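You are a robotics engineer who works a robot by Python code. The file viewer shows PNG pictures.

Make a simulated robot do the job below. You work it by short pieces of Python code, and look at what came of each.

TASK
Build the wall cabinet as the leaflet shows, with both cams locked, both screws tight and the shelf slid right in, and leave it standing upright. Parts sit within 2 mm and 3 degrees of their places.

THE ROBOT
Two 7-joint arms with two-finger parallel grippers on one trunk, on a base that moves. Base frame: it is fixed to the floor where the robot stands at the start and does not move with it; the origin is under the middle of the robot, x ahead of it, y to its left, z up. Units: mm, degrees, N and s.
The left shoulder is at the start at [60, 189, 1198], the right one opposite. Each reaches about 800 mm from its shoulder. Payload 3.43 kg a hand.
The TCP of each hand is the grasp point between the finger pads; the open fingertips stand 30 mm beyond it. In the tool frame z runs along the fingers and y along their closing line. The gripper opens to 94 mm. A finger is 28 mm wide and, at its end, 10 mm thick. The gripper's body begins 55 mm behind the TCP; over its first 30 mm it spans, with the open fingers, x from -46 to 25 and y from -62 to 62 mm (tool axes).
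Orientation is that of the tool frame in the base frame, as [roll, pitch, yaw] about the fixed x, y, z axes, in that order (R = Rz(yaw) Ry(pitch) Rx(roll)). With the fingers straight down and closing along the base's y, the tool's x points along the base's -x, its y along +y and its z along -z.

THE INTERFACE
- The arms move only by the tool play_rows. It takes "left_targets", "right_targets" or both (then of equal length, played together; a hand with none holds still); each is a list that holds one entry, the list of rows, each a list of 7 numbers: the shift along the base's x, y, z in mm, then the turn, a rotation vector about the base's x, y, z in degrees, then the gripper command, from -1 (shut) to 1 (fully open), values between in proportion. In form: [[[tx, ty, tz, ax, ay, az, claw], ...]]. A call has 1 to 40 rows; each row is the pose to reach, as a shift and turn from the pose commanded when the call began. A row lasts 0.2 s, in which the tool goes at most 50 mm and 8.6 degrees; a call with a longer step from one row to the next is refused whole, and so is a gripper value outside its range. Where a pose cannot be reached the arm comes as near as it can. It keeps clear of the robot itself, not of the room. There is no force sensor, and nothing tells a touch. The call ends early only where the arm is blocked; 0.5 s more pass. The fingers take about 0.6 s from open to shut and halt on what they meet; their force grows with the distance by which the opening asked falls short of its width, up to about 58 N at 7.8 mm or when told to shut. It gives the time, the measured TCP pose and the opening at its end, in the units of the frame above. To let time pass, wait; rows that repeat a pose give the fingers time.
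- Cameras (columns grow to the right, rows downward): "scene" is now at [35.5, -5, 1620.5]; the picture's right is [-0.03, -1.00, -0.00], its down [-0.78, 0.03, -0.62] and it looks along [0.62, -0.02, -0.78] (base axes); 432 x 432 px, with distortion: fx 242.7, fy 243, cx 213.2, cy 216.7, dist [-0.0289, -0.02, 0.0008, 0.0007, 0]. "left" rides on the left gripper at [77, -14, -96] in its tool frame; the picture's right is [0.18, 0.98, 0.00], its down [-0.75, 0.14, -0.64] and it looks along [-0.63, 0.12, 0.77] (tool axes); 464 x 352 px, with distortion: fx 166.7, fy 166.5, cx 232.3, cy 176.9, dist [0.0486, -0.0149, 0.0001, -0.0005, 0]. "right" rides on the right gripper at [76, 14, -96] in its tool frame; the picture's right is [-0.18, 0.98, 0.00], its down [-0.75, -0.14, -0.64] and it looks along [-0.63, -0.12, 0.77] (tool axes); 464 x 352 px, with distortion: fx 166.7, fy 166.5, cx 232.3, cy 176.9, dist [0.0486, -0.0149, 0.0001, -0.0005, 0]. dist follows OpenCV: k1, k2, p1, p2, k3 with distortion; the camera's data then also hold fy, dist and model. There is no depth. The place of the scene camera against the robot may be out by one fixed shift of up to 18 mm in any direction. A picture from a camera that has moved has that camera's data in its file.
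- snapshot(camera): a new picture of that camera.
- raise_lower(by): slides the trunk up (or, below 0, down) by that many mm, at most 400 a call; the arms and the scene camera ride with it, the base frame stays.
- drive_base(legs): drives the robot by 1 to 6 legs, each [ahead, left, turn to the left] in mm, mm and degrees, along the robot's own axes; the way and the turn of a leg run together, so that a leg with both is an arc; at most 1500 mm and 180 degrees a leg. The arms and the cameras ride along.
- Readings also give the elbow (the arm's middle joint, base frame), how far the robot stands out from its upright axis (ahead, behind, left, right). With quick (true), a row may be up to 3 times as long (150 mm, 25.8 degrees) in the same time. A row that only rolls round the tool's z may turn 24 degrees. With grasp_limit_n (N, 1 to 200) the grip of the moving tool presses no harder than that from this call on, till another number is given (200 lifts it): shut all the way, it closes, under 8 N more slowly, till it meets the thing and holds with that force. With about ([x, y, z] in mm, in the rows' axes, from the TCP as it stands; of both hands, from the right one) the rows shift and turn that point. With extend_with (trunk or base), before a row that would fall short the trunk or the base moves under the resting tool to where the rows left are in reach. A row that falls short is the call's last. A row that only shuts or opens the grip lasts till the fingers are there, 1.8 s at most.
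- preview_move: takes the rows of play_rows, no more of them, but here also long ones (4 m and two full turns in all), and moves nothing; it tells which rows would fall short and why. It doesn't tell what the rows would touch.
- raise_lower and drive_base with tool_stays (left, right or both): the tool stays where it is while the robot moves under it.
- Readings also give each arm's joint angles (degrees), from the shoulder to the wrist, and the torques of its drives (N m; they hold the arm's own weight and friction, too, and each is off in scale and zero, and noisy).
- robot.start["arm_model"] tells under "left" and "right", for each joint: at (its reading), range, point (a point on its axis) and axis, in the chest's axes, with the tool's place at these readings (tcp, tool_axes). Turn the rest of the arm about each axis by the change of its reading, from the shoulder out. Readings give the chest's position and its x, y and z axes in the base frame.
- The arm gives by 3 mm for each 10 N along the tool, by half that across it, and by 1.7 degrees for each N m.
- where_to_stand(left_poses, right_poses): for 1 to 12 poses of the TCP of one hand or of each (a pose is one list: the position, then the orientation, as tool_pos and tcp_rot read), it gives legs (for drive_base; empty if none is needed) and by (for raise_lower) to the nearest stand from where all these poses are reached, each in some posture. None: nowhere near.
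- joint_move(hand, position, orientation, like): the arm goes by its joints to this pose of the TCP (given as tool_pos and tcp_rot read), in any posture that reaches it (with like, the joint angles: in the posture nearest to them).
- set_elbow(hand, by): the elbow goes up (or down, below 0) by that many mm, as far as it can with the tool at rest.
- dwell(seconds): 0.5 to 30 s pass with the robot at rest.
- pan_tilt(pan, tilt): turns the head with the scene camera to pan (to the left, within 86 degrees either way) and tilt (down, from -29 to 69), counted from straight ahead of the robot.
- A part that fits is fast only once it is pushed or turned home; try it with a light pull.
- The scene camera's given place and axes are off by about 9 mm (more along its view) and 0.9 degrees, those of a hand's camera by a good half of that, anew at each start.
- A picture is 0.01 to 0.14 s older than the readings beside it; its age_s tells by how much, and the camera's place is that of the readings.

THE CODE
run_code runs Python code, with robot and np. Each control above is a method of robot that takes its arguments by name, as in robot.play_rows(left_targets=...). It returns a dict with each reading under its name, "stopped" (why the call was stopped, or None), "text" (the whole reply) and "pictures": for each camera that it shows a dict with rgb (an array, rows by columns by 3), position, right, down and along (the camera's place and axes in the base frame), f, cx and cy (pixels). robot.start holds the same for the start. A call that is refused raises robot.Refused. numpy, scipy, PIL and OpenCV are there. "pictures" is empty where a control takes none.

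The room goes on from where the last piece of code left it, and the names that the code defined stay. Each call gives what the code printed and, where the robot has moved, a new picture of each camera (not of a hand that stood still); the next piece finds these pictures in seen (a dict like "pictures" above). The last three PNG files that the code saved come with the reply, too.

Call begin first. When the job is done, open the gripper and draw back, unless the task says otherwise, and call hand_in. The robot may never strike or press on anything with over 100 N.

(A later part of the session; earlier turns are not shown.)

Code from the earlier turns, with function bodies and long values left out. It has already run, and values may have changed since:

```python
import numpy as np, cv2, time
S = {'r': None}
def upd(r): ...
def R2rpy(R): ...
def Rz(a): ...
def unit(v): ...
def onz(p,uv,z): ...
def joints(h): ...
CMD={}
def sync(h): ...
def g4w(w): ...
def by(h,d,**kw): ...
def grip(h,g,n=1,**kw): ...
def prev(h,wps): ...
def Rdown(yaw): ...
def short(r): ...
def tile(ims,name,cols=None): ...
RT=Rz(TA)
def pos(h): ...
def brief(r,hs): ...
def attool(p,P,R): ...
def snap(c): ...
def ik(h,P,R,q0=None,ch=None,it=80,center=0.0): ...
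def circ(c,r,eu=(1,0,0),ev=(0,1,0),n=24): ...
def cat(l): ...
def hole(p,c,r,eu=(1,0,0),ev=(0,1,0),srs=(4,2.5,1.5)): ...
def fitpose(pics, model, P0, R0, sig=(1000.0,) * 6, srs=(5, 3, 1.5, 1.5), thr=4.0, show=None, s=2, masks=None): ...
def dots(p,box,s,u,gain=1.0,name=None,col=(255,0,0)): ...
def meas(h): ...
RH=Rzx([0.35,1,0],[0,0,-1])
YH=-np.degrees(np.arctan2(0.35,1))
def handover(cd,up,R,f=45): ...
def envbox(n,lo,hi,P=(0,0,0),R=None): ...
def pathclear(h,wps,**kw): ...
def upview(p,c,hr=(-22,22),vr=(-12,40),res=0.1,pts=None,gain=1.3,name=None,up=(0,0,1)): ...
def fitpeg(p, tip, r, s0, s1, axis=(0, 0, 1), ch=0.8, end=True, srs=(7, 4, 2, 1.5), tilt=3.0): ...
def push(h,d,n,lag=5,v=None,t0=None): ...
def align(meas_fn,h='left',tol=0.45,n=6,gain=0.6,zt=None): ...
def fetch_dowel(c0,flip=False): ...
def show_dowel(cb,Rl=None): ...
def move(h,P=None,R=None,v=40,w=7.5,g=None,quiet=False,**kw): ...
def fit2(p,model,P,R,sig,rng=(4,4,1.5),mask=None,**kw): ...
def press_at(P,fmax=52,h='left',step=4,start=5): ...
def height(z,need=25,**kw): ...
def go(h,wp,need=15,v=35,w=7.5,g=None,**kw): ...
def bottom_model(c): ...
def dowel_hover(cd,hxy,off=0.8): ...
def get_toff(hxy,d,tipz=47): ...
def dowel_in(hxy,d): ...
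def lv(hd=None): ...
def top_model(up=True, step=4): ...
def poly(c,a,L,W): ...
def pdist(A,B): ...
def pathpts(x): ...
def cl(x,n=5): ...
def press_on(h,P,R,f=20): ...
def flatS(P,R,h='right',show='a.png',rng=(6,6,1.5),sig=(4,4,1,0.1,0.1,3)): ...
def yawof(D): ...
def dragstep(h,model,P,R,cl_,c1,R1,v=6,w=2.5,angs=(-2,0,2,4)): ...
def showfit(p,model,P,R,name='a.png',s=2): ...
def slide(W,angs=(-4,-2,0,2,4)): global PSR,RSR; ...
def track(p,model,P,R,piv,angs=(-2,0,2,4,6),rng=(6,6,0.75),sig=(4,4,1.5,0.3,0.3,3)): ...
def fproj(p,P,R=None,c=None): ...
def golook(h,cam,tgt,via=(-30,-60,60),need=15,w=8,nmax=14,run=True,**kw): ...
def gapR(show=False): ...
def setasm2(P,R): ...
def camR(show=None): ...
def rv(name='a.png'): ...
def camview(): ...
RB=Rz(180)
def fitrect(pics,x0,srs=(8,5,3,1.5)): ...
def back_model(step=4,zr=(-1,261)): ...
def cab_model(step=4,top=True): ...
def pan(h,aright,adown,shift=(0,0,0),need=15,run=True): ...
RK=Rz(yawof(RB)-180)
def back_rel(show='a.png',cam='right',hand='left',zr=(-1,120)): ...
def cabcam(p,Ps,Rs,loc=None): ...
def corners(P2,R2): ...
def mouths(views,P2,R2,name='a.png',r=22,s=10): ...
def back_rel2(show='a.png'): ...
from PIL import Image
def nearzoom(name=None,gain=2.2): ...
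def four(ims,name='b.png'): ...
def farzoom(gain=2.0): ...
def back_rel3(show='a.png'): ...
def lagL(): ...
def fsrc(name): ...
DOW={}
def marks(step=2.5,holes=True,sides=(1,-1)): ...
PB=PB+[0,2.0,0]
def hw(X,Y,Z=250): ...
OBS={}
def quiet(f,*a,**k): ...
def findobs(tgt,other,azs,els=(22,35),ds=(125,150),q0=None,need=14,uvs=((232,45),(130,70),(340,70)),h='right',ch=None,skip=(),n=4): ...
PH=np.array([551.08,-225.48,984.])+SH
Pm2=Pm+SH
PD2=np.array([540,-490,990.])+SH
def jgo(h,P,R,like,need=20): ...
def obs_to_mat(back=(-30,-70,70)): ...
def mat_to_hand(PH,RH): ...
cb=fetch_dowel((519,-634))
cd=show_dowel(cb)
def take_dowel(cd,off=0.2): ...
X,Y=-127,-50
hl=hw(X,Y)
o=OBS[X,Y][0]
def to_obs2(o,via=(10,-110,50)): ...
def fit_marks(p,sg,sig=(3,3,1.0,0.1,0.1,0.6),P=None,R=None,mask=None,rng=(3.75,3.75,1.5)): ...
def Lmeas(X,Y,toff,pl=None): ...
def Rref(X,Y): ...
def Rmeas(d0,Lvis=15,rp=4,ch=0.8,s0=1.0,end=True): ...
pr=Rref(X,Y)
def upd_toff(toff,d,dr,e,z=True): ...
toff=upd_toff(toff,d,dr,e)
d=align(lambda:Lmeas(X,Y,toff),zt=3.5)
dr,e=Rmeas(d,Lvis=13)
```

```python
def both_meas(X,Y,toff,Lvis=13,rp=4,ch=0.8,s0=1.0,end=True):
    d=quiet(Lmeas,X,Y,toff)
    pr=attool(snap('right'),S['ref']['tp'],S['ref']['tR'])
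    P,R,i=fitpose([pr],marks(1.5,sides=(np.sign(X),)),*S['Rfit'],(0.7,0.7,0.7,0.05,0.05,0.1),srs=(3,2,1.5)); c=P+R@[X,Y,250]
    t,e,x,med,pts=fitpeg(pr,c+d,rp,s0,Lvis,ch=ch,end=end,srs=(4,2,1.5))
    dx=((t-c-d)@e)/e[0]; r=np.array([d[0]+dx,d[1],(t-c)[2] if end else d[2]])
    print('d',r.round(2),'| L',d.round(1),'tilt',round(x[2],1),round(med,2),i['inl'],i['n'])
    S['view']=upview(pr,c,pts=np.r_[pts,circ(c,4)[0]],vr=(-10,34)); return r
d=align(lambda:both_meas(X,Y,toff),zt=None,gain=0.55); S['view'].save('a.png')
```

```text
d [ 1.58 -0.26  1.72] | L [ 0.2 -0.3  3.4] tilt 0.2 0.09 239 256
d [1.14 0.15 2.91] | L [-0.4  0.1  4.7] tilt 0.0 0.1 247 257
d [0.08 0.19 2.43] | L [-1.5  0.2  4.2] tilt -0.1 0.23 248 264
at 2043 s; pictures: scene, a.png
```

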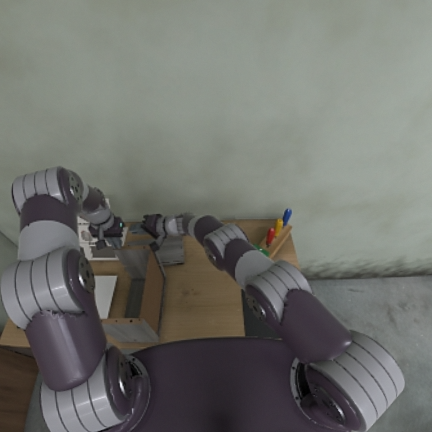

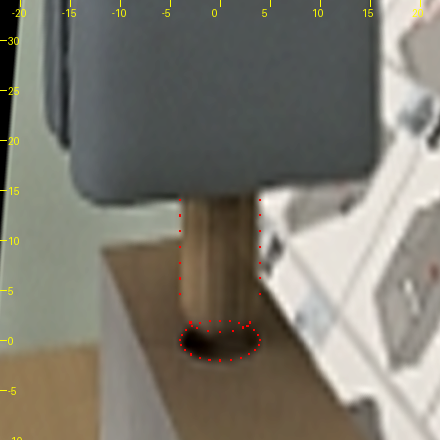

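```python
push('left',[0,0,-3],6,lag=5)
def rview(c=None,**kw):
    pr=attool(snap('right'),S['ref']['tp'],S['ref']['tR']); return upview(pr,S['c'] if c is None else c,vr=(-10,34),**kw)
rview().save('a.png'); d=Lmeas(X,Y,toff)
```

```text
cmd 3.0 went 2.9 lag -0.2 pos [ 738.   -40.4 1129.5] F [-1. -0.  1.] w 6.0
cmd 6.0 went 6.0 lag -0.2 pos [ 738.2  -41.1 1126.4] F [ 5.  1. -6.] w 6.0
cmd 9.0 went 5.8 lag 2.9 pos [ 738.5  -40.5 1126.6] F [ 5.  1. -9.] w 6.0
cmd 12.0 went 9.0 lag 2.8 pos [ 737.9  -40.9 1123.4] F [  8.   2. -11.] w 6.0
cmd 15.0 went 9.1 lag 5.6 pos [ 737.9  -41.1 1123.3] F [  6.   1. -15.] w 6.0
L [-1.91 -0.28 -5.61] 135 148 0.13
at 2047 s; pictures: scene, left, a.png
```

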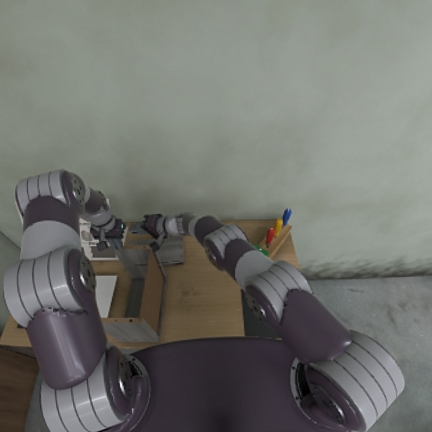

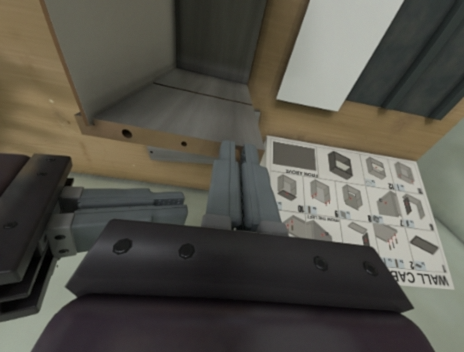

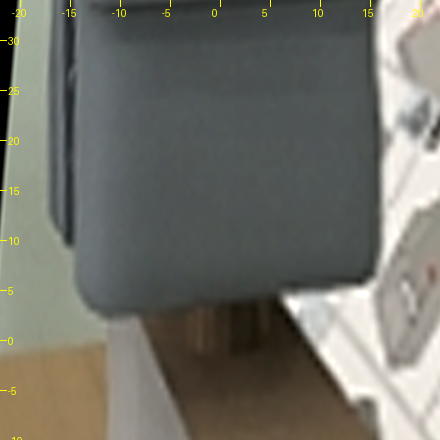

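```python
def press_home2(top,lag=11,n=10,h='left'):
    grip(h,-1,3,quiet=True,grasp_limit_n=200)
    move(h,np.array(top)+[0,0,28+4],v=6,quiet=True)
    push(h,[0,0,-3.5],n,lag=lag)
    by(h,[0,0,40],v=10,quiet=True)
def finish_dowel(X,Y):
    P=meas('left')[0]
    by('left',[0,0,4],v=3,quiet=True); grip('left',g4w(16),3,quiet=True); by('left',[0,0,30],v=12,quiet=True)
    v1=rview()
    press_home2(np.r_[CMD['left'][0][:2],1086.5+24])
    DOW[X,Y]=1; c=S['c']; v2=rview(pts=np.r_[circ(c,4)[0],circ(c+[0,0,10],3.2)[0]]); tile([v1,v2],'a.png')
finish_dowel(X,Y)
```

```text
cmd 3.5 went 3.8 lag -0.5 pos [ 739.1  -39.4 1138.5] F [ 4.  2. -2.] w 0.0
cmd 7.0 went 6.3 lag 0.5 pos [ 738.9  -40.1 1136. ] F [ 4.  1. -4.] w 0.0
cmd 10.5 went 6.0 lag 4.3 pos [ 739.1  -39.9 1136.3] F [  4.   2. -13.] w 0.0
cmd 14.0 went 7.4 lag 6.4 pos [ 738.2  -39.7 1134.9] F [  5.   1. -18.] w 0.0
cmd 17.5 went 8.8 lag 8.5 pos [ 739.1  -40.2 1133.5] F [  8.   2. -24.] w 0.0
cmd 21.0 went 11.3 lag 9.5 pos [ 737.8  -39.5 1131. ] F [  6.   1. -26.] w 0.0
cmd 24.5 went 11.8 lag 12.5 pos [ 738.7  -40.2 1130.5] F [  5.   1. -28.] w 0.0
at 2057 s; pictures: scene, left, a.png
```

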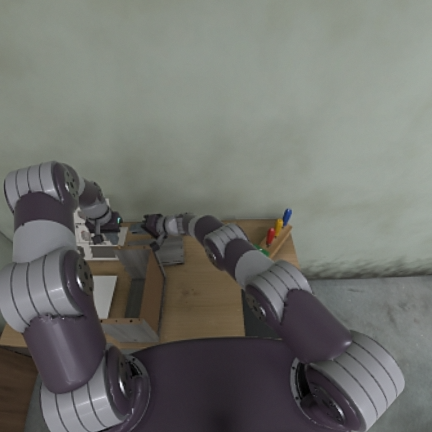

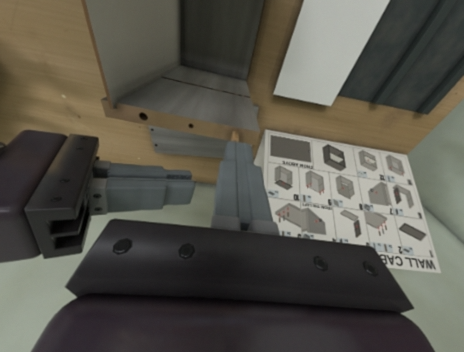

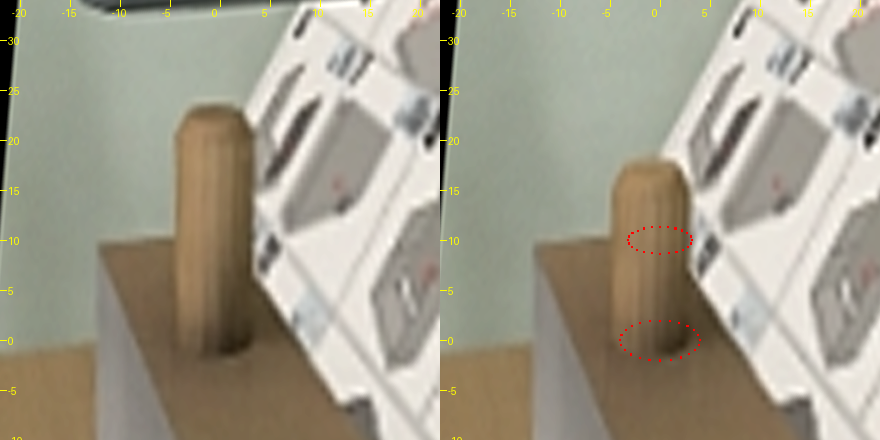

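```python
fsrc('press_at'); fsrc('fz_each'); fsrc('force'); fsrc('rock')
try:
    press_at(np.r_[CMD['left'][0][:2],1086.5+17+28],fmax=46)
except Exception as ex: print('EXC',ex)
print(CMD['left'][0],meas('left')[0])
```

```text
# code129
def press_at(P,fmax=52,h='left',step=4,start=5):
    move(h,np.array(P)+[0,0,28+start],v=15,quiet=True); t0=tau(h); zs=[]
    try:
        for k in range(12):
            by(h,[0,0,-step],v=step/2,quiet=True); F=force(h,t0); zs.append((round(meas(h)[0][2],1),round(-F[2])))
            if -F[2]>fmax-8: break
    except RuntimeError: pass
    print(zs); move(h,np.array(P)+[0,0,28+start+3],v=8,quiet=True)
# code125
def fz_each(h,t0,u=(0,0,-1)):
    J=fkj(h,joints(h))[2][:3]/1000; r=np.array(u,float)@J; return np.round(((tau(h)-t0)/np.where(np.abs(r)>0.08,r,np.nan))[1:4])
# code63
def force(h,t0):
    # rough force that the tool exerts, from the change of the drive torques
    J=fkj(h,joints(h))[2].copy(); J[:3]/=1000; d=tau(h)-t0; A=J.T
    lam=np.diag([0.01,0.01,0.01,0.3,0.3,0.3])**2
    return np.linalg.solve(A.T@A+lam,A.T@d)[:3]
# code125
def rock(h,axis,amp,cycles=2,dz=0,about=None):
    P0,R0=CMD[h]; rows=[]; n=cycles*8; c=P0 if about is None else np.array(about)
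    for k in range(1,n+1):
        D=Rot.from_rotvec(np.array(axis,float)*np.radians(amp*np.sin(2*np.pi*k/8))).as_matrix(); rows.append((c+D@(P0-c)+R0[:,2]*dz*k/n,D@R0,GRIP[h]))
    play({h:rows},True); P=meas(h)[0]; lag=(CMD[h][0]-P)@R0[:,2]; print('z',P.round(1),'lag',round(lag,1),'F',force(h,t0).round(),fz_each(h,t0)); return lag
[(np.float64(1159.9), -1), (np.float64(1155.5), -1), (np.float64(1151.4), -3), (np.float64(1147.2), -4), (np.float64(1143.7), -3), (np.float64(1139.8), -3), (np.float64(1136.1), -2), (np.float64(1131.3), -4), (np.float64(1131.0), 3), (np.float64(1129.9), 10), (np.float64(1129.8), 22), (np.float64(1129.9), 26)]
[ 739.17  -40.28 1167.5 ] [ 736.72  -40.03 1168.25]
at 2067 s; pictures: scene, left
```

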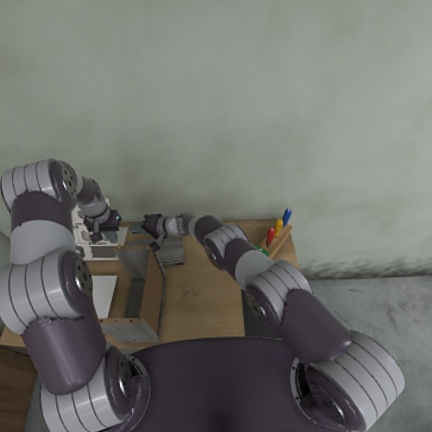

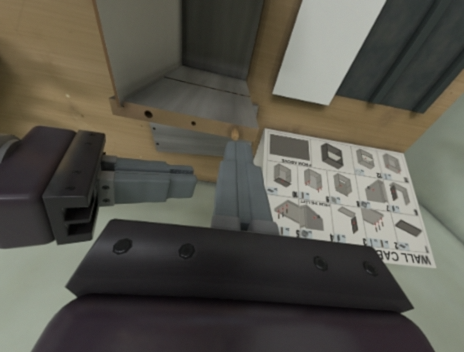

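```python
press_at(np.r_[CMD['left'][0][:2],1086.5+16],fmax=52,step=3.5,start=3)
by('left',[0,0,25],v=10,quiet=True)
c=S['c']; rview(pts=np.r_[circ(c,4)[0],circ(c+[0,0,10],3.2)[0]]).save('a.png')
```

```text
!! stopped in row 2 (left hand): the arm was blocked; the commanded pose is now the measured one []
t=2075.1 left: pos [ 746.6  -36.6 1119.3] err [0. 0. 0.] rerr [0. 0. 0.] w 5.8 q [ 19.  52.  22.  71.   0.  35. -19.] 
[(np.float64(1130.2), 1), (np.float64(1130.3), 7), (np.float64(1130.3), 16), (np.float64(1130.0), 23), (np.float64(1129.8), 27), (np.float64(1127.4), 30), (np.float64(1125.8), 35), (np.float64(1124.3), 38), (np.float64(1122.6), 41)]
at 2078 s; pictures: scene, right, left, a.png
```

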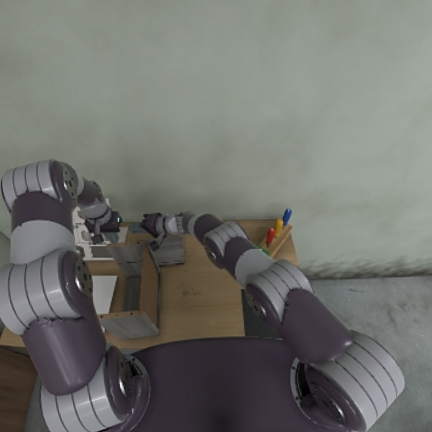

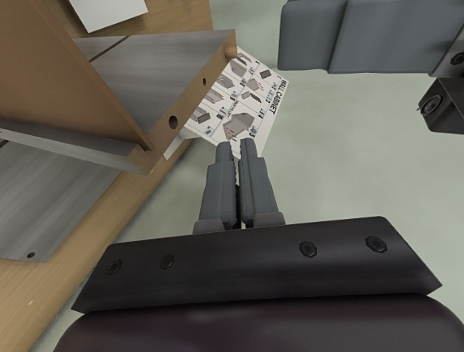

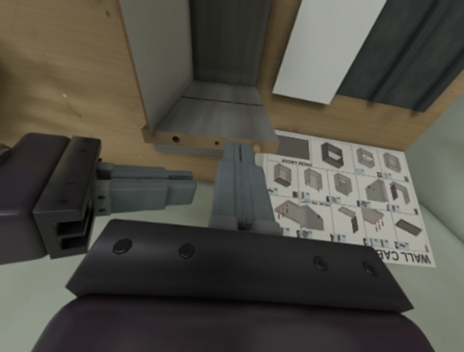

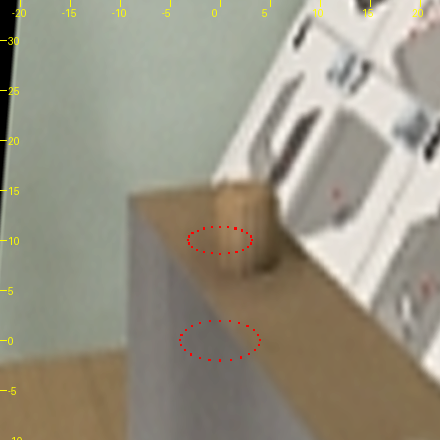

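```python
print(S['r']['left_grip_width'])
by('left',[0,0,40],v=15,quiet=True)
pr=snap('right'); pl=snap('left')
Image.fromarray(pr['rgb']).resize((1392,1056),Image.BICUBIC).crop((0,0,1000,900)).save('a.png')
Image.fromarray(pl['rgb']).resize((1392,1056),Image.BICUBIC).crop((200,0,1200,700)).save('b.png')
Image.fromarray(snap('scene')['rgb']).crop((60,200,220,360)).resize((800,800),Image.BICUBIC).save('c.png')
```

```text
0.0
at 2079 s; pictures: scene, left, a.png, b.png, c.png
```

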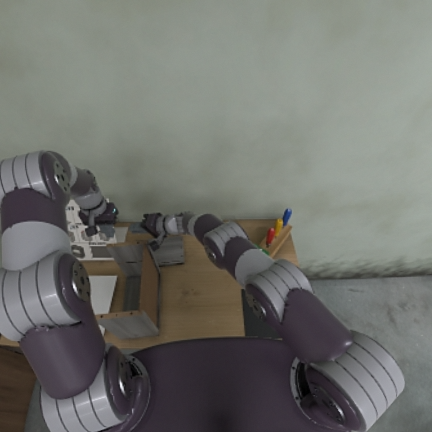

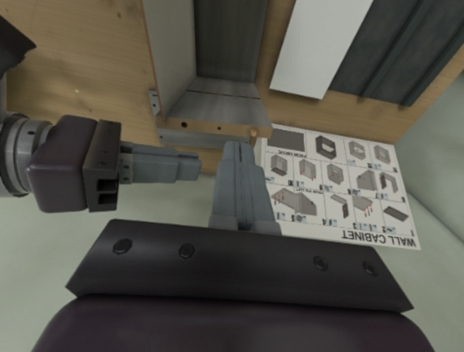

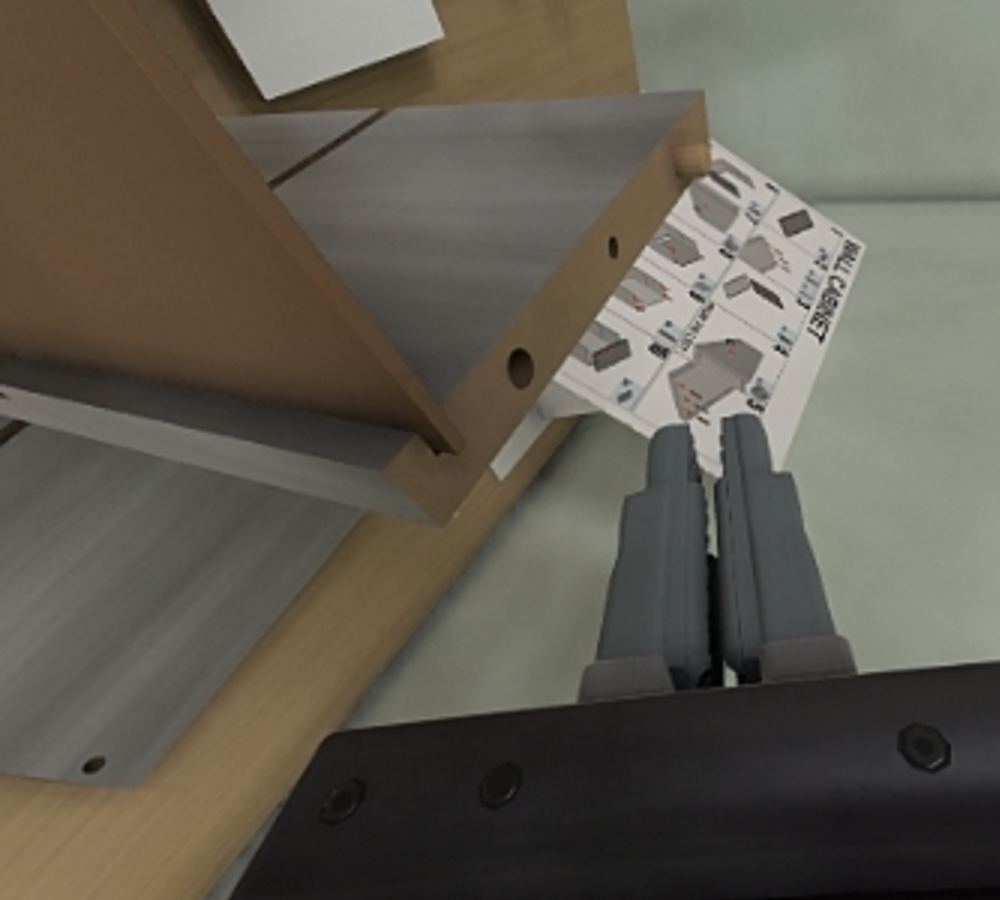

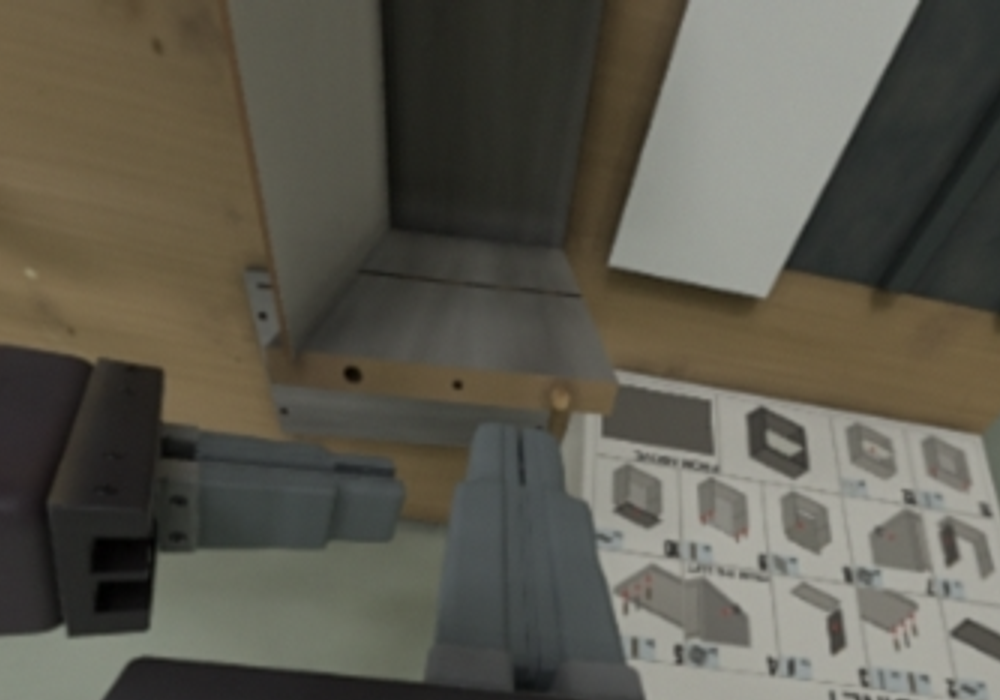

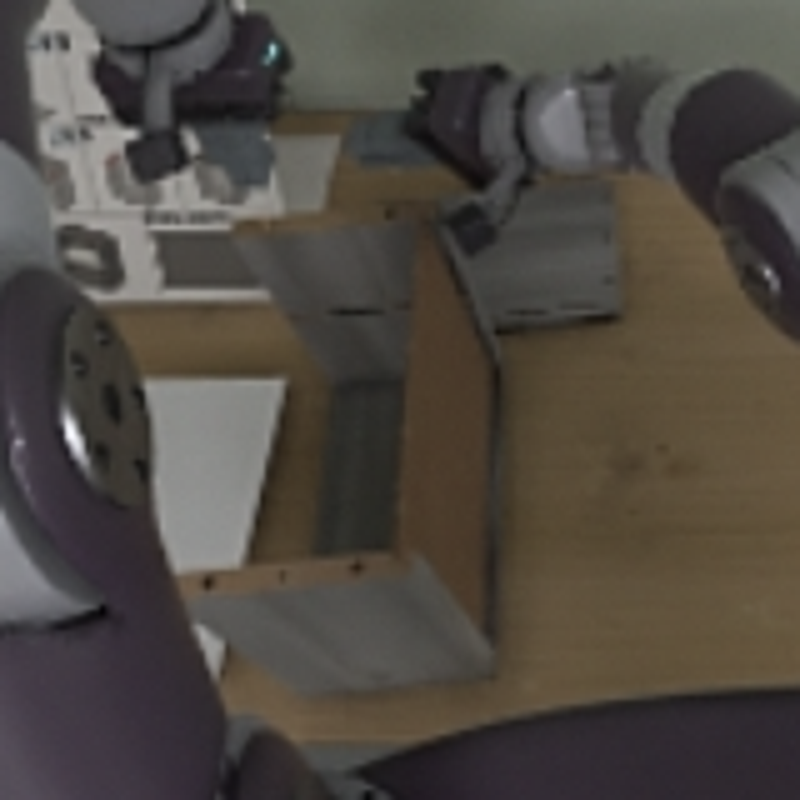

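```python
a=onz(pl,[(183.7,124.3),(219,127.7)],1086.5); print(a)
u=unit(a[0]-a[1]); yaw=np.degrees(np.arctan2(-u[0],u[1])); R0=Rz(yaw); P0=a[0]-R0@[-127,40,250]; print(P0,yaw)
def full_model(step=4):
    m1=marks(2.5); 
    def m(c):
        P,T=cab_model(step)(c); k=P[:,2]<249.9
        return cat([(P[k],T[k]),m1(c)])
    return m
P,R,i=fit2(pl,marks(1.5,sides=(-1,)),P0,R0,(3,3,1,0.1,0.1,2),(4.5,4.5,1.5)); print(P,yawof(R),i)
P,R,i=fitpose([pl,pr,snap('scene')][:2],full_model(),P,R,(3,3,1,0.2,0.2,1.5),srs=(4,2.5,1.5)); print(P,R2rpy(R),i)
showfit(pl,full_model(),P,R,'a.png'); showfit(pr,full_model(),P,R,'b.png'); showfit(snap('scene'),full_model(),P,R,'c.png')
Pn,Rn=P,R
```

```text
[[ 759.09 -102.51 1086.5 ]
 [ 755.17  -57.73 1086.5 ]]
[629.08 -73.75 836.5 ] -174.9955058204197
[629.86 -74.   835.35] -175.0952828641366 {'n': 191, 'inl': 163, 'med': 0.16, 'sd': array([0.45, 0.37, 0.4 , 0.1 , 0.1 , 0.1 ])}
[630.82 -75.17 833.47] [  -0.51    0.23 -174.42] {'n': 454, 'inl': 334, 'med': 0.28, 'sd': array([0.15, 0.13, 0.1 , 0.03, 0.04, 0.04])}
at 2079 s; pictures: a.png, b.png, c.png
```

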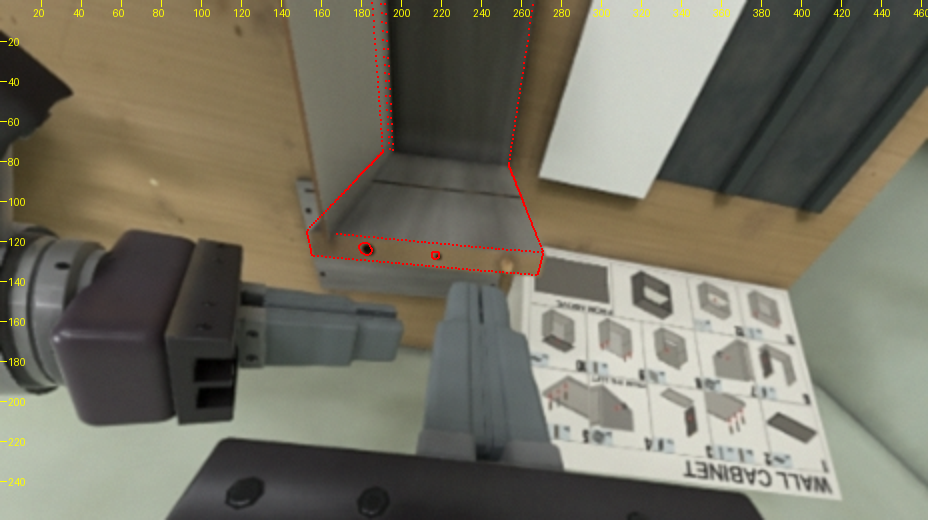

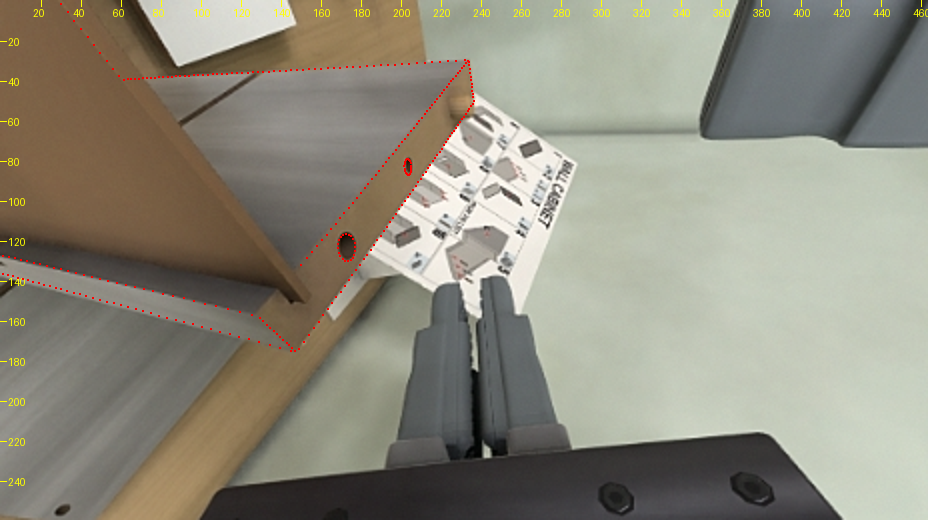

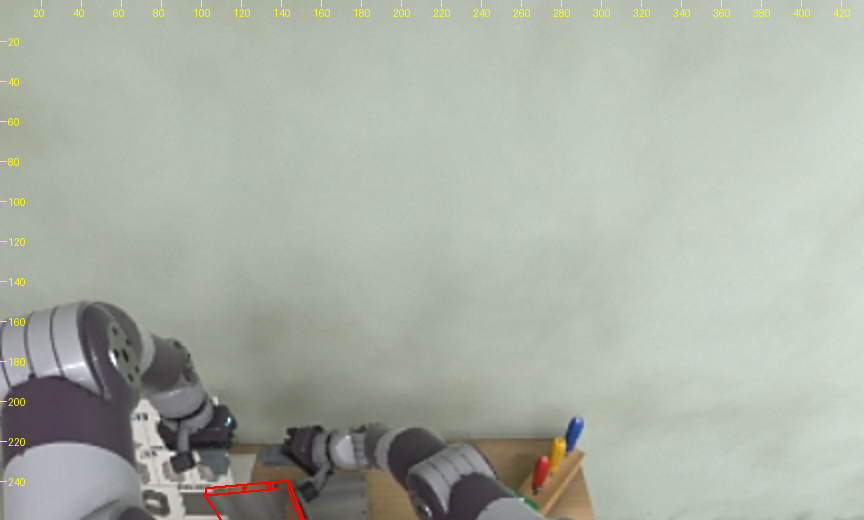

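```python
def setcab(P,R):
    global PB,RB,RK
    yw=yawof(R); PB=np.r_[P[:2],836.5]; RB=Rz(yw); setasm2(PB,RB); envbox('back',(-124.5,63,0),(124.5,67,256),PB,RB); RK=RB@Rz(180)
print(RK.round(2))
setcab(np.array([630,-74.2,836.5]),Rz(185.1))
pr=Rref(-127,-50); c=S['c']
v1=rview(pts=np.r_[circ(c,4)[0],circ(c+[0,0,10],3.2)[0]],res=0.06)
P,R=S['Rfit']; Pn=P+R@[0,65,-5]
M=back_model(2)((R@Rz(180)).T@(pr['position']-Pn))[0]@(R@Rz(180)).T+Pn
v2=dots(pr,(125,120,175,170),14,fproj(pr,M),1.5); tile([v1,v2],'a.png')
```

```text
[[ 1.    0.01  0.  ]
 [-0.01  1.   -0.  ]
 [-0.    0.    1.  ]]
PB [630.  -74.2 836.5] -174.89999999999998
Rref [-1.1 -3.5 -1.1] 233 241 0.1 hole [ 0.35 -0.34  0.  ] 3.6881030795482728
at 2079 s; pictures: a.png
```

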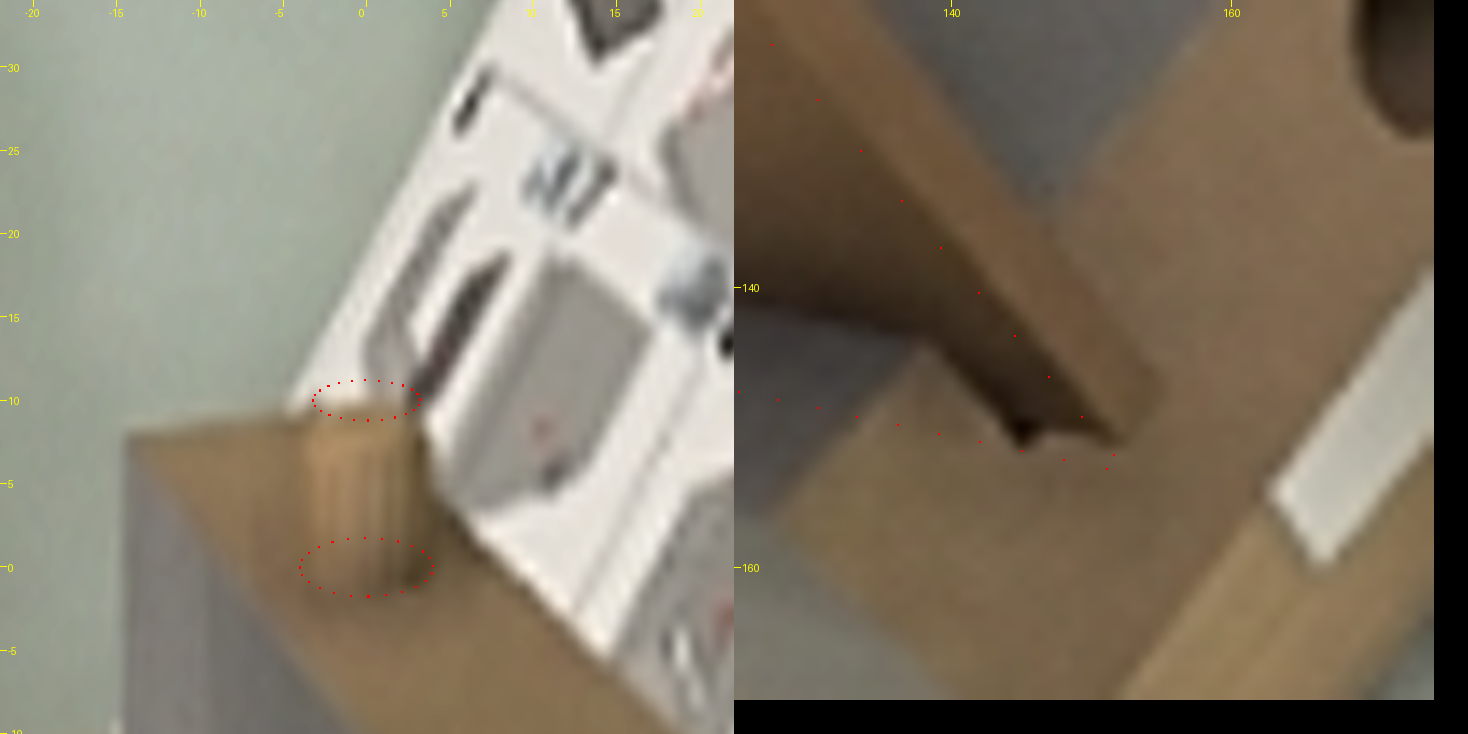

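```python
def dowenv(X,Y): envbox(f'dow{X}_{Y}',(X-4,Y-4,250),(X+4,Y+4,260),PB,RB)
dowenv(-127,-50)
def planobs(X,Y,azs=(-120,-105,-90,-75,-60),**kw):
    P=hw(X,Y)+[0,0,44]; q,e1,e2=ik('left',P,Rdown(0),joints('left'),center=10)
    OBS[X,Y]=findobs(hw(X,Y)+[0,0,5],(P,Rdown(0),q,16),azs,q0=np.array([-21,71,42,47,-41,-65,143.]),**kw)
go('left',[(np.array([660,-90,1260.]),Rdown(0))],g=g4w(26),need=10)
obs_to_mat(back=(10,-110,50))
cb=fetch_dowel((565,-655))
go('left',[(np.array([630,-200,1310.]),Rdown(YH))],g=g4w(26))
cd=show_dowel(cb); print(cd)
planobs(-127,40)
```

```text
(60.3, 'hand') margin 15 [ 15.  19.  25.  99.  -0.  37. -16.] 
t=2080.1 left: pos [ 656.9  -90.7 1261.2] err [-3.1 -0.7  1.2] rerr [ 0.1 -0.3 -0.1] w 26.1 q [ 15.  18.  25.  99.   0.  37. -16.] 
(16.4, 'sL') margin 19 [ -6.   1.  63. 113. -13. -63.   1.] 
t=2084.1 right: pos [ 682.9 -483.2 1270.8] err [-0.1 -0.2 10.8] rerr [0.1 0.1 0.2] w 7.1 q [ -6.   0.  61. 115. -13. -61.   1.] 
jclear (125.9, 'tools')
t=2086.9 right: pos [ 602.9 -571.7 1235.7] err [-0.1  1.3  5.7] rerr [ 0.1  0.1 -0. ] w 7.1 q [  1.  12.  29. 116.   0.  24.  -0.] 
dowel [ 565.23 -655.29] -1.0 [30.95  8.24]
t=2094.1 right: pos [ 550.2 -653.7  855.8] err [ 1.7 -0.4  5.7] rerr [ 0.1  0.2 -0.1] w 6.1 q [ 19.  81.  39.  70.  -1. -10. -16.] 
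t=2095.1 right: pos [ 547.3 -652.8  894.5] err [-1.2  0.5  4.4] rerr [ 0.1  0.2 -0.1] w 6.0 q [ 18.  72.  41.  78.  -0. -12. -16.] 
in hand [-16.42  -0.59  26.85]
jclear (118.0, 'tools')
t=2100.8 right: pos [ 682.1 -482.9 1266.1] err [-0.9  0.1  6.1] rerr [-0.2 -0.1  0. ] w 6.0 q [ -6.   9.  51. 121. -13. -66.  -0.] 
time: 2100.8
left_tool_pos: [662.9, -33.8, 1262.9]
left_tcp_rot: [179.9, 0.2, -175.1]
left_grip_width: 26.1
left_joint angles: [15.2, 18.2, 24.5, 99.6, 0.0, 37.4, -16.0]
left_joint torques: [0.04, -10.81, -8.64, -4.52, 0.02, -0.07, 0.09]
left_elbow: [477.4, -102.9, 1662.6]
right_tool_pos: [721.6, -421.6, 1266.1]
right_tcp_rot: [-179.6, 65.0, -154.6]
right_grip_width: 6.0
right_joint angles: [-6.5, 8.6, 51.4, 120.7, -12.7, -65.8, -0.3]
right_joint torques: [0.1, -10.03, -6.19, -2.27, -0.06, -0.96, 0.04]
right_elbow: [521.2, -506.4, 1625.6]
trunk travel left (down, up): [-993.0, -3.0]
robot x, y, heading: [268.8, -357.9, 6.1]
stands out: [481.0, 261.0, 337.0, 261.0]
chest position: [270.2, -363.2, 1417.1]
chest axes: [[0.995, 0.1003, -0.0012], [-0.1003, 0.995, -0.0004], [0.0011, 0.0006, 1.0]]
head pan, tilt: [-2.0, 51.5]
Traceback (most recent call last):
  File "code331", line 8, in <module>
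    cb=fetch_dowel((565,-655))
  File "code81", line 8, in fetch_dowel
    mat_to_hand(PH,RH)
    ~~~~~~~~~~~^^^^^^^
  File "code318", line 11, in mat_to_hand
    jgo('right',Pm2,Rm,[0,10,40,110,0,-50,0]); go('right',[(PH,RH)])
    ~~~^^^^^^^^^^^^^^^^^^^^^^^^^^^^^^^^^^^^^^
  File "code318", line 4, in jgo
    return jmove(h,P,R,like)
RuntimeError: jmove
at 2101 s; pictures: scene, right, left
```

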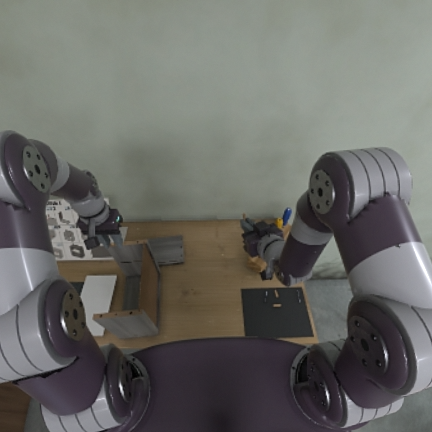

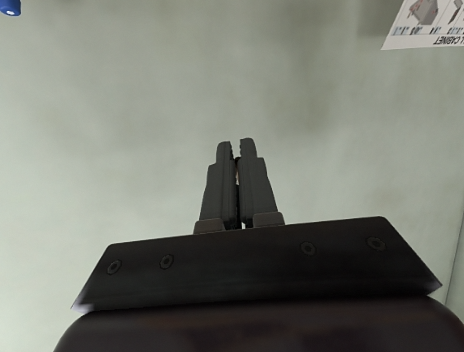

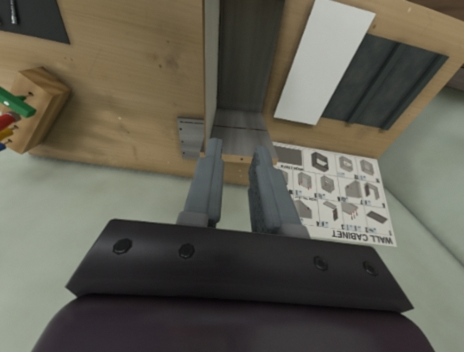

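```python
fsrc('jmove'); fsrc('play'); fsrc('sync'); fsrc('rel'); fsrc('settle')
```

```text
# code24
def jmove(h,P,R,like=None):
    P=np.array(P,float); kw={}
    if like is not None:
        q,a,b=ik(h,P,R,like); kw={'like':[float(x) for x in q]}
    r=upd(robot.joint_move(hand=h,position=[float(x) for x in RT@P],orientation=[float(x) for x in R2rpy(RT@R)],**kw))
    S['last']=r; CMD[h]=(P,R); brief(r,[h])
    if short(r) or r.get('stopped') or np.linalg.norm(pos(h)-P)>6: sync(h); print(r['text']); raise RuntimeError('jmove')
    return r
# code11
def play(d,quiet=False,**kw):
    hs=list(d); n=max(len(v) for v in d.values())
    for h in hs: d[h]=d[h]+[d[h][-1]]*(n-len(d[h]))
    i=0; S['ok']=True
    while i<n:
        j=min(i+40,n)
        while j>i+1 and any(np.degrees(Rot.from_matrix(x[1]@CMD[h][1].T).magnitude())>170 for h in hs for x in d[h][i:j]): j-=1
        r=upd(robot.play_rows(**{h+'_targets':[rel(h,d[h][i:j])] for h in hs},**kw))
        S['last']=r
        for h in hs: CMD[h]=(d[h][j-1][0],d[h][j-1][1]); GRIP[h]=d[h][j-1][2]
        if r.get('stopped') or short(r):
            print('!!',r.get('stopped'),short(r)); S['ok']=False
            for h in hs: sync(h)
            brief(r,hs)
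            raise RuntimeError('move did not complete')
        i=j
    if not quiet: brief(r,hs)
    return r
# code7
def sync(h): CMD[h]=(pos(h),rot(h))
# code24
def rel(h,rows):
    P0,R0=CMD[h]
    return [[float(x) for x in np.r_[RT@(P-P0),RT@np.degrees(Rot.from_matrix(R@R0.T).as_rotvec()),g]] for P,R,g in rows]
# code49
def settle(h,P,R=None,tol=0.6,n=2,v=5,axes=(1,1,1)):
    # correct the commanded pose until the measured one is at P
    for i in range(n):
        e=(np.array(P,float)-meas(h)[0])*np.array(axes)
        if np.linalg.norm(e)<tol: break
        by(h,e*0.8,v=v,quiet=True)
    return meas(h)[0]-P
at 2101 s; pictures: none, as the robot has not moved
```

```python
def jmove(h,P,R,like=None):
    P=np.array(P,float); kw={}
    if like is not None:
        q,a,b=ik(h,P,R,like); kw={'like':[float(x) for x in q]}
    r=upd(robot.joint_move(hand=h,position=[float(x) for x in RT@P],orientation=[float(x) for x in R2rpy(RT@R)],**kw))
    S['last']=r; CMD[h]=(P,R); brief(r,[h])
    if short(r) or r.get('stopped') or np.linalg.norm(pos(h)-P)>12: sync(h); print(r['text']); raise RuntimeError('jmove')
    if np.linalg.norm(pos(h)-P)>3: CMD[h]=(pos(h),R)
    return r
height(1378)
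cb=np.array([-16.42,-0.59,26.85])
PH=PH-[0,0,30]; Pm2=Pm2-[0,0,35]; PD2=PD2-[0,0,35]
go('right',[(PH,RH)])
go('left',[(np.array([630,-200,1280.]),Rdown(YH))],g=g4w(26))
cd=show_dowel(cb); print(cd)
planobs(-127,40)
```

```text
chest [ 237. -384. 1382.] None [] L [ 656.  -92. 1223.] R [ 683. -485. 1227.]
(133.8, 'tools') margin 22 [-15.  34.  60.  90. -55. -93.  -4.] 
t=2104.1 right: pos [ 612.8 -305.2 1192.4] err [-1.2  3.3 -1.6] rerr [0.  0.2 0.2] w 6.0 q [-16.  34.  61.  90. -54. -93.  -4.] 
(67.8, 'hand') margin 12 [ -2.   7.  23. 108.  -0.  43. -18.] 
t=2106.2 left: pos [ 629.7 -198.2 1283.7] err [-0.3  1.8  3.7] rerr [ 0.2 -0.2  0.2] w 26.1 q [ -2.   6.  23. 108.  -0.  43. -18.] 
[ 621.82 -281.21 1208.63]
   47 (-120, 22, 125) [ 813. -166. 1120.] z [0.56 0.82 0.09] x [-0.81  0.53  0.25] [-30.  83.  27.  38. -27. -67. 118.] (32.7, 'sL') (130, 70)
   46 (-105, 22, 125) [ 821. -164. 1081.] z [ 0.53  0.85 -0.  ] x [-0.63  0.4   0.67] [-29.  93.  16.  38. -33. -61. 149.] (29.0, 'sL') (130, 70)
   46 (-105, 22, 125) [ 828. -155. 1107.] z [0.41 0.91 0.07] x [-0.85  0.34  0.41] [-27. 101.   6.  32. -44. -63. 141.] (36.1, 'sL') (130, 70)
   45 (-120, 22, 125) [ 809. -175. 1094.] z [0.68 0.73 0.04] x [-0.63  0.56  0.54] [-33.  82.  30.  40. -14. -66. 129.] (28.2, 'sL') (130, 70)
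at 2107 s; pictures: scene, right, left, a.png
```

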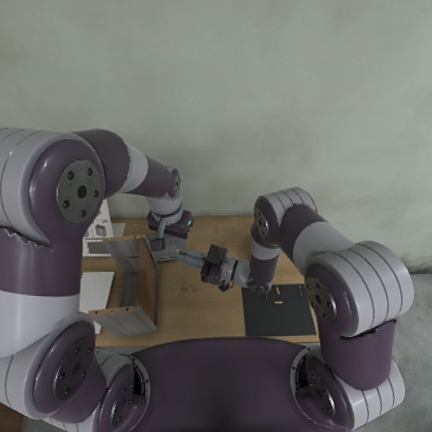

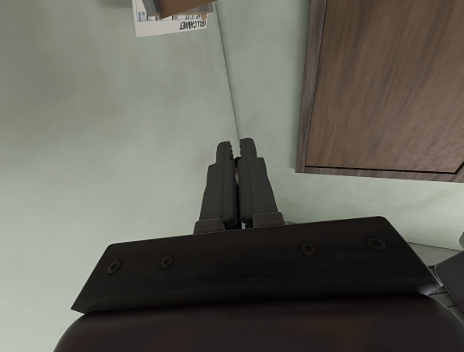

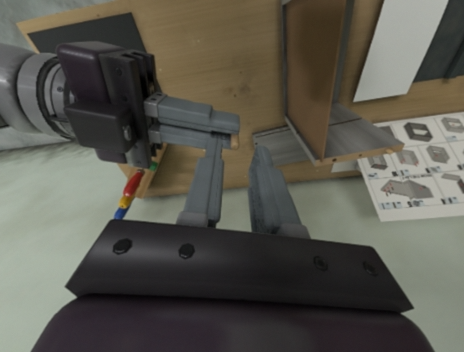

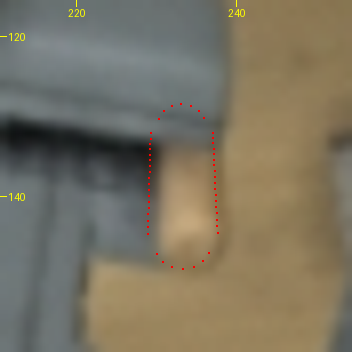

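```python
def take_dowel(cd,off=0.2):
    handover(cd+RH[:,2]*off,32,Rdown(YH),f=200)
    go('left',[(np.array([640,-160,1260.]),Rdown(0))],need=5)
def hover_dowel(X,Y,o,via=(10,-110,50),tipz=45.):
    global toff
    hl=hw(X,Y); go('left',[(hl+[0,0,tipz+45],Rdown(0))])
    to_obs2(o,via); pr=Rref(X,Y); showfit(pr,marks(3,sides=(np.sign(X),)),*S['Rfit'],'b.png',s=2)
    toff=np.array([0,0.4,tipz]); d=Lmeas(X,Y,toff)
    by('left',[-d[0],-d[1],18-d[2]],v=8,quiet=True)
    d=Lmeas(X,Y,toff); dr,e=Rmeas(d,Lvis=13); v1=S['view']; toff=upd_toff(toff,d,dr,e); print('toff',toff)
    v1.save('a.png')
take_dowel(cd,0.7)
X,Y=-127,40
hover_dowel(X,Y,OBS[X,Y][2])
```

```text
left-target [-1.91  1.3  -0.21]
t=2110.7 left: pos [ 620.5 -278.1 1241. ] err [0.1 2.6 3.9] rerr [-0.1  0.3  0.3] w 5.9 q [-15.  10.  26. 108.   0.  36.  -5.] 
left w 5.8
(37.9, 'hand') margin 15 [  5.  11.  24. 105.  -0.  40.  -6.] 
t=2114.0 left: pos [ 641.1 -160.4 1262.9] err [ 1.1 -0.4  2.9] rerr [-0.1  0.2  0.2] w 5.8 q [  5.  10.  24. 105.   0.  41.  -6.] 
(54.9, 'back') margin 10 [ 10.  41.  19.  75.  -0.  45. -11.] 
t=2116.1 left: pos [ 761.5 -103.4 1178.3] err [ 1.4 -0.6  1.8] rerr [-0.1  0.3  0.2] w 5.9 q [ 11.  41.  19.  75.   0.  45. -11.] 
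(32.9, 'sL') margin 21 [-27. 101.   6.  33. -44. -63. 141.] 
t=2121.4 right: pos [ 827.8 -151.4 1106.3] err [-0.2  3.8 -0.3] rerr [0.2 0.1 0.1] w 4.4 q [-27. 101.   5.  32. -44. -63. 141.] 
Rref [-2.6 -2.9 -2.8] 187 195 0.1 hole [0.02 0.09 0.  ] 3.8756877184696057
L [ 0.96  1.75 49.51] 209 214 0.13
L [-0.15 -0.66 18.83] 180 184 0.1
R lateral 1.67 e [ 0.97 -0.26  0.  ] z 18.41 tilt 0.2 dr -0.0 0.12
toff [-1.7   0.39 45.42]
at 2123 s; pictures: scene, right, left, b.png, a.png
```

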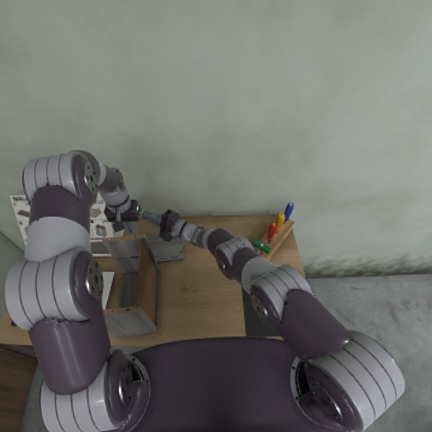

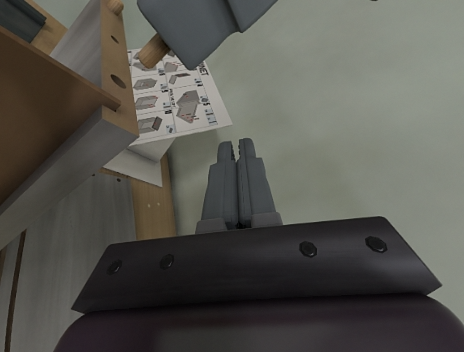

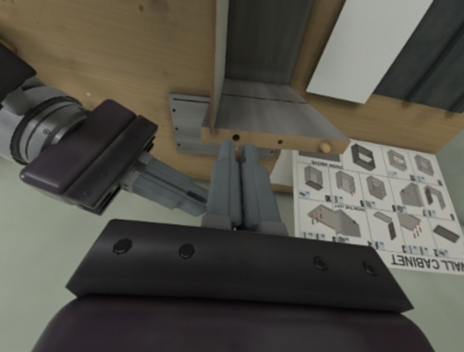

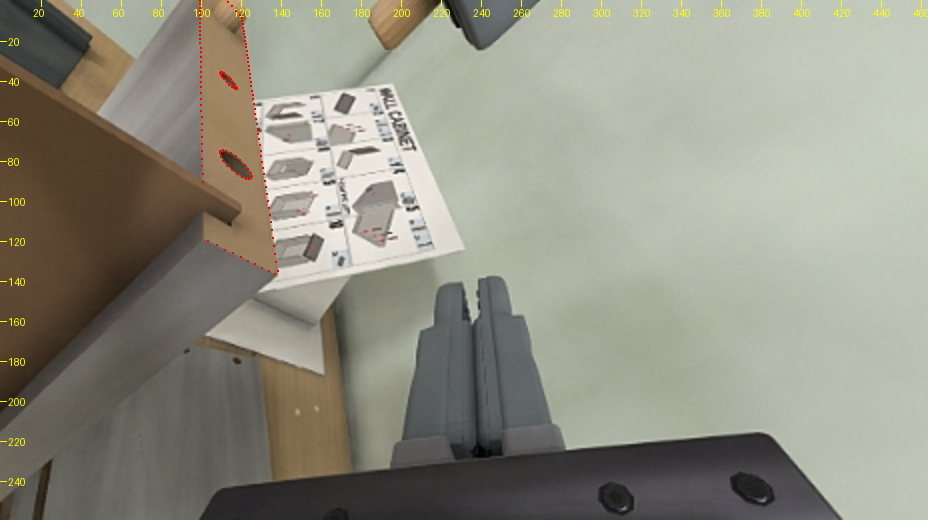

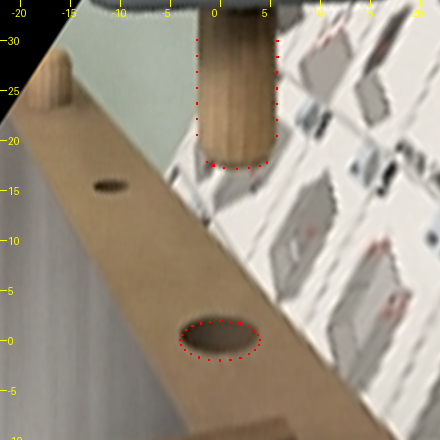

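```python
def insert_dowel(X,Y):
    d=align(lambda:both_meas(X,Y,toff),zt=3.5,gain=0.55,n=9); v=S['view']
    assert np.linalg.norm(d[:2])<0.6 and d[2]>0.8
    z0=meas('left')[0][2]-d[2]
    push('left',[0,0,-3],6,lag=5)
    dep=z0-meas('left')[0][2]; print('depth',dep); tile([v,rview()],'a.png'); return dep
dep=insert_dowel(X,Y)
```

```text
d [ 1.72 -0.68 17.72] | L [ 1.5 -0.7 18.4] tilt 0.1 0.14 191 199
d [ 0.14 -0.62  6.71] | L [ 0.1 -0.6  6.6] tilt -0.1 0.16 141 169
d [0.09 0.12 3.9 ] | L [0.3 0.1 3.6] tilt 0.2 0.11 133 154
cmd 3.0 went 3.4 lag 3.0 pos [ 758.9 -102.2 1131.1] F [-5. -3.  1.] w 5.9
cmd 6.0 went 6.7 lag 2.7 pos [ 758.7 -103.  1127.8] F [-3. -1. -0.] w 5.9
cmd 9.0 went 7.1 lag 5.3 pos [ 758.8 -103.2 1127.4] F [-4.  0. -4.] w 5.9
depth 3.1790567386779003
at 2128 s; pictures: scene, left, a.png
```

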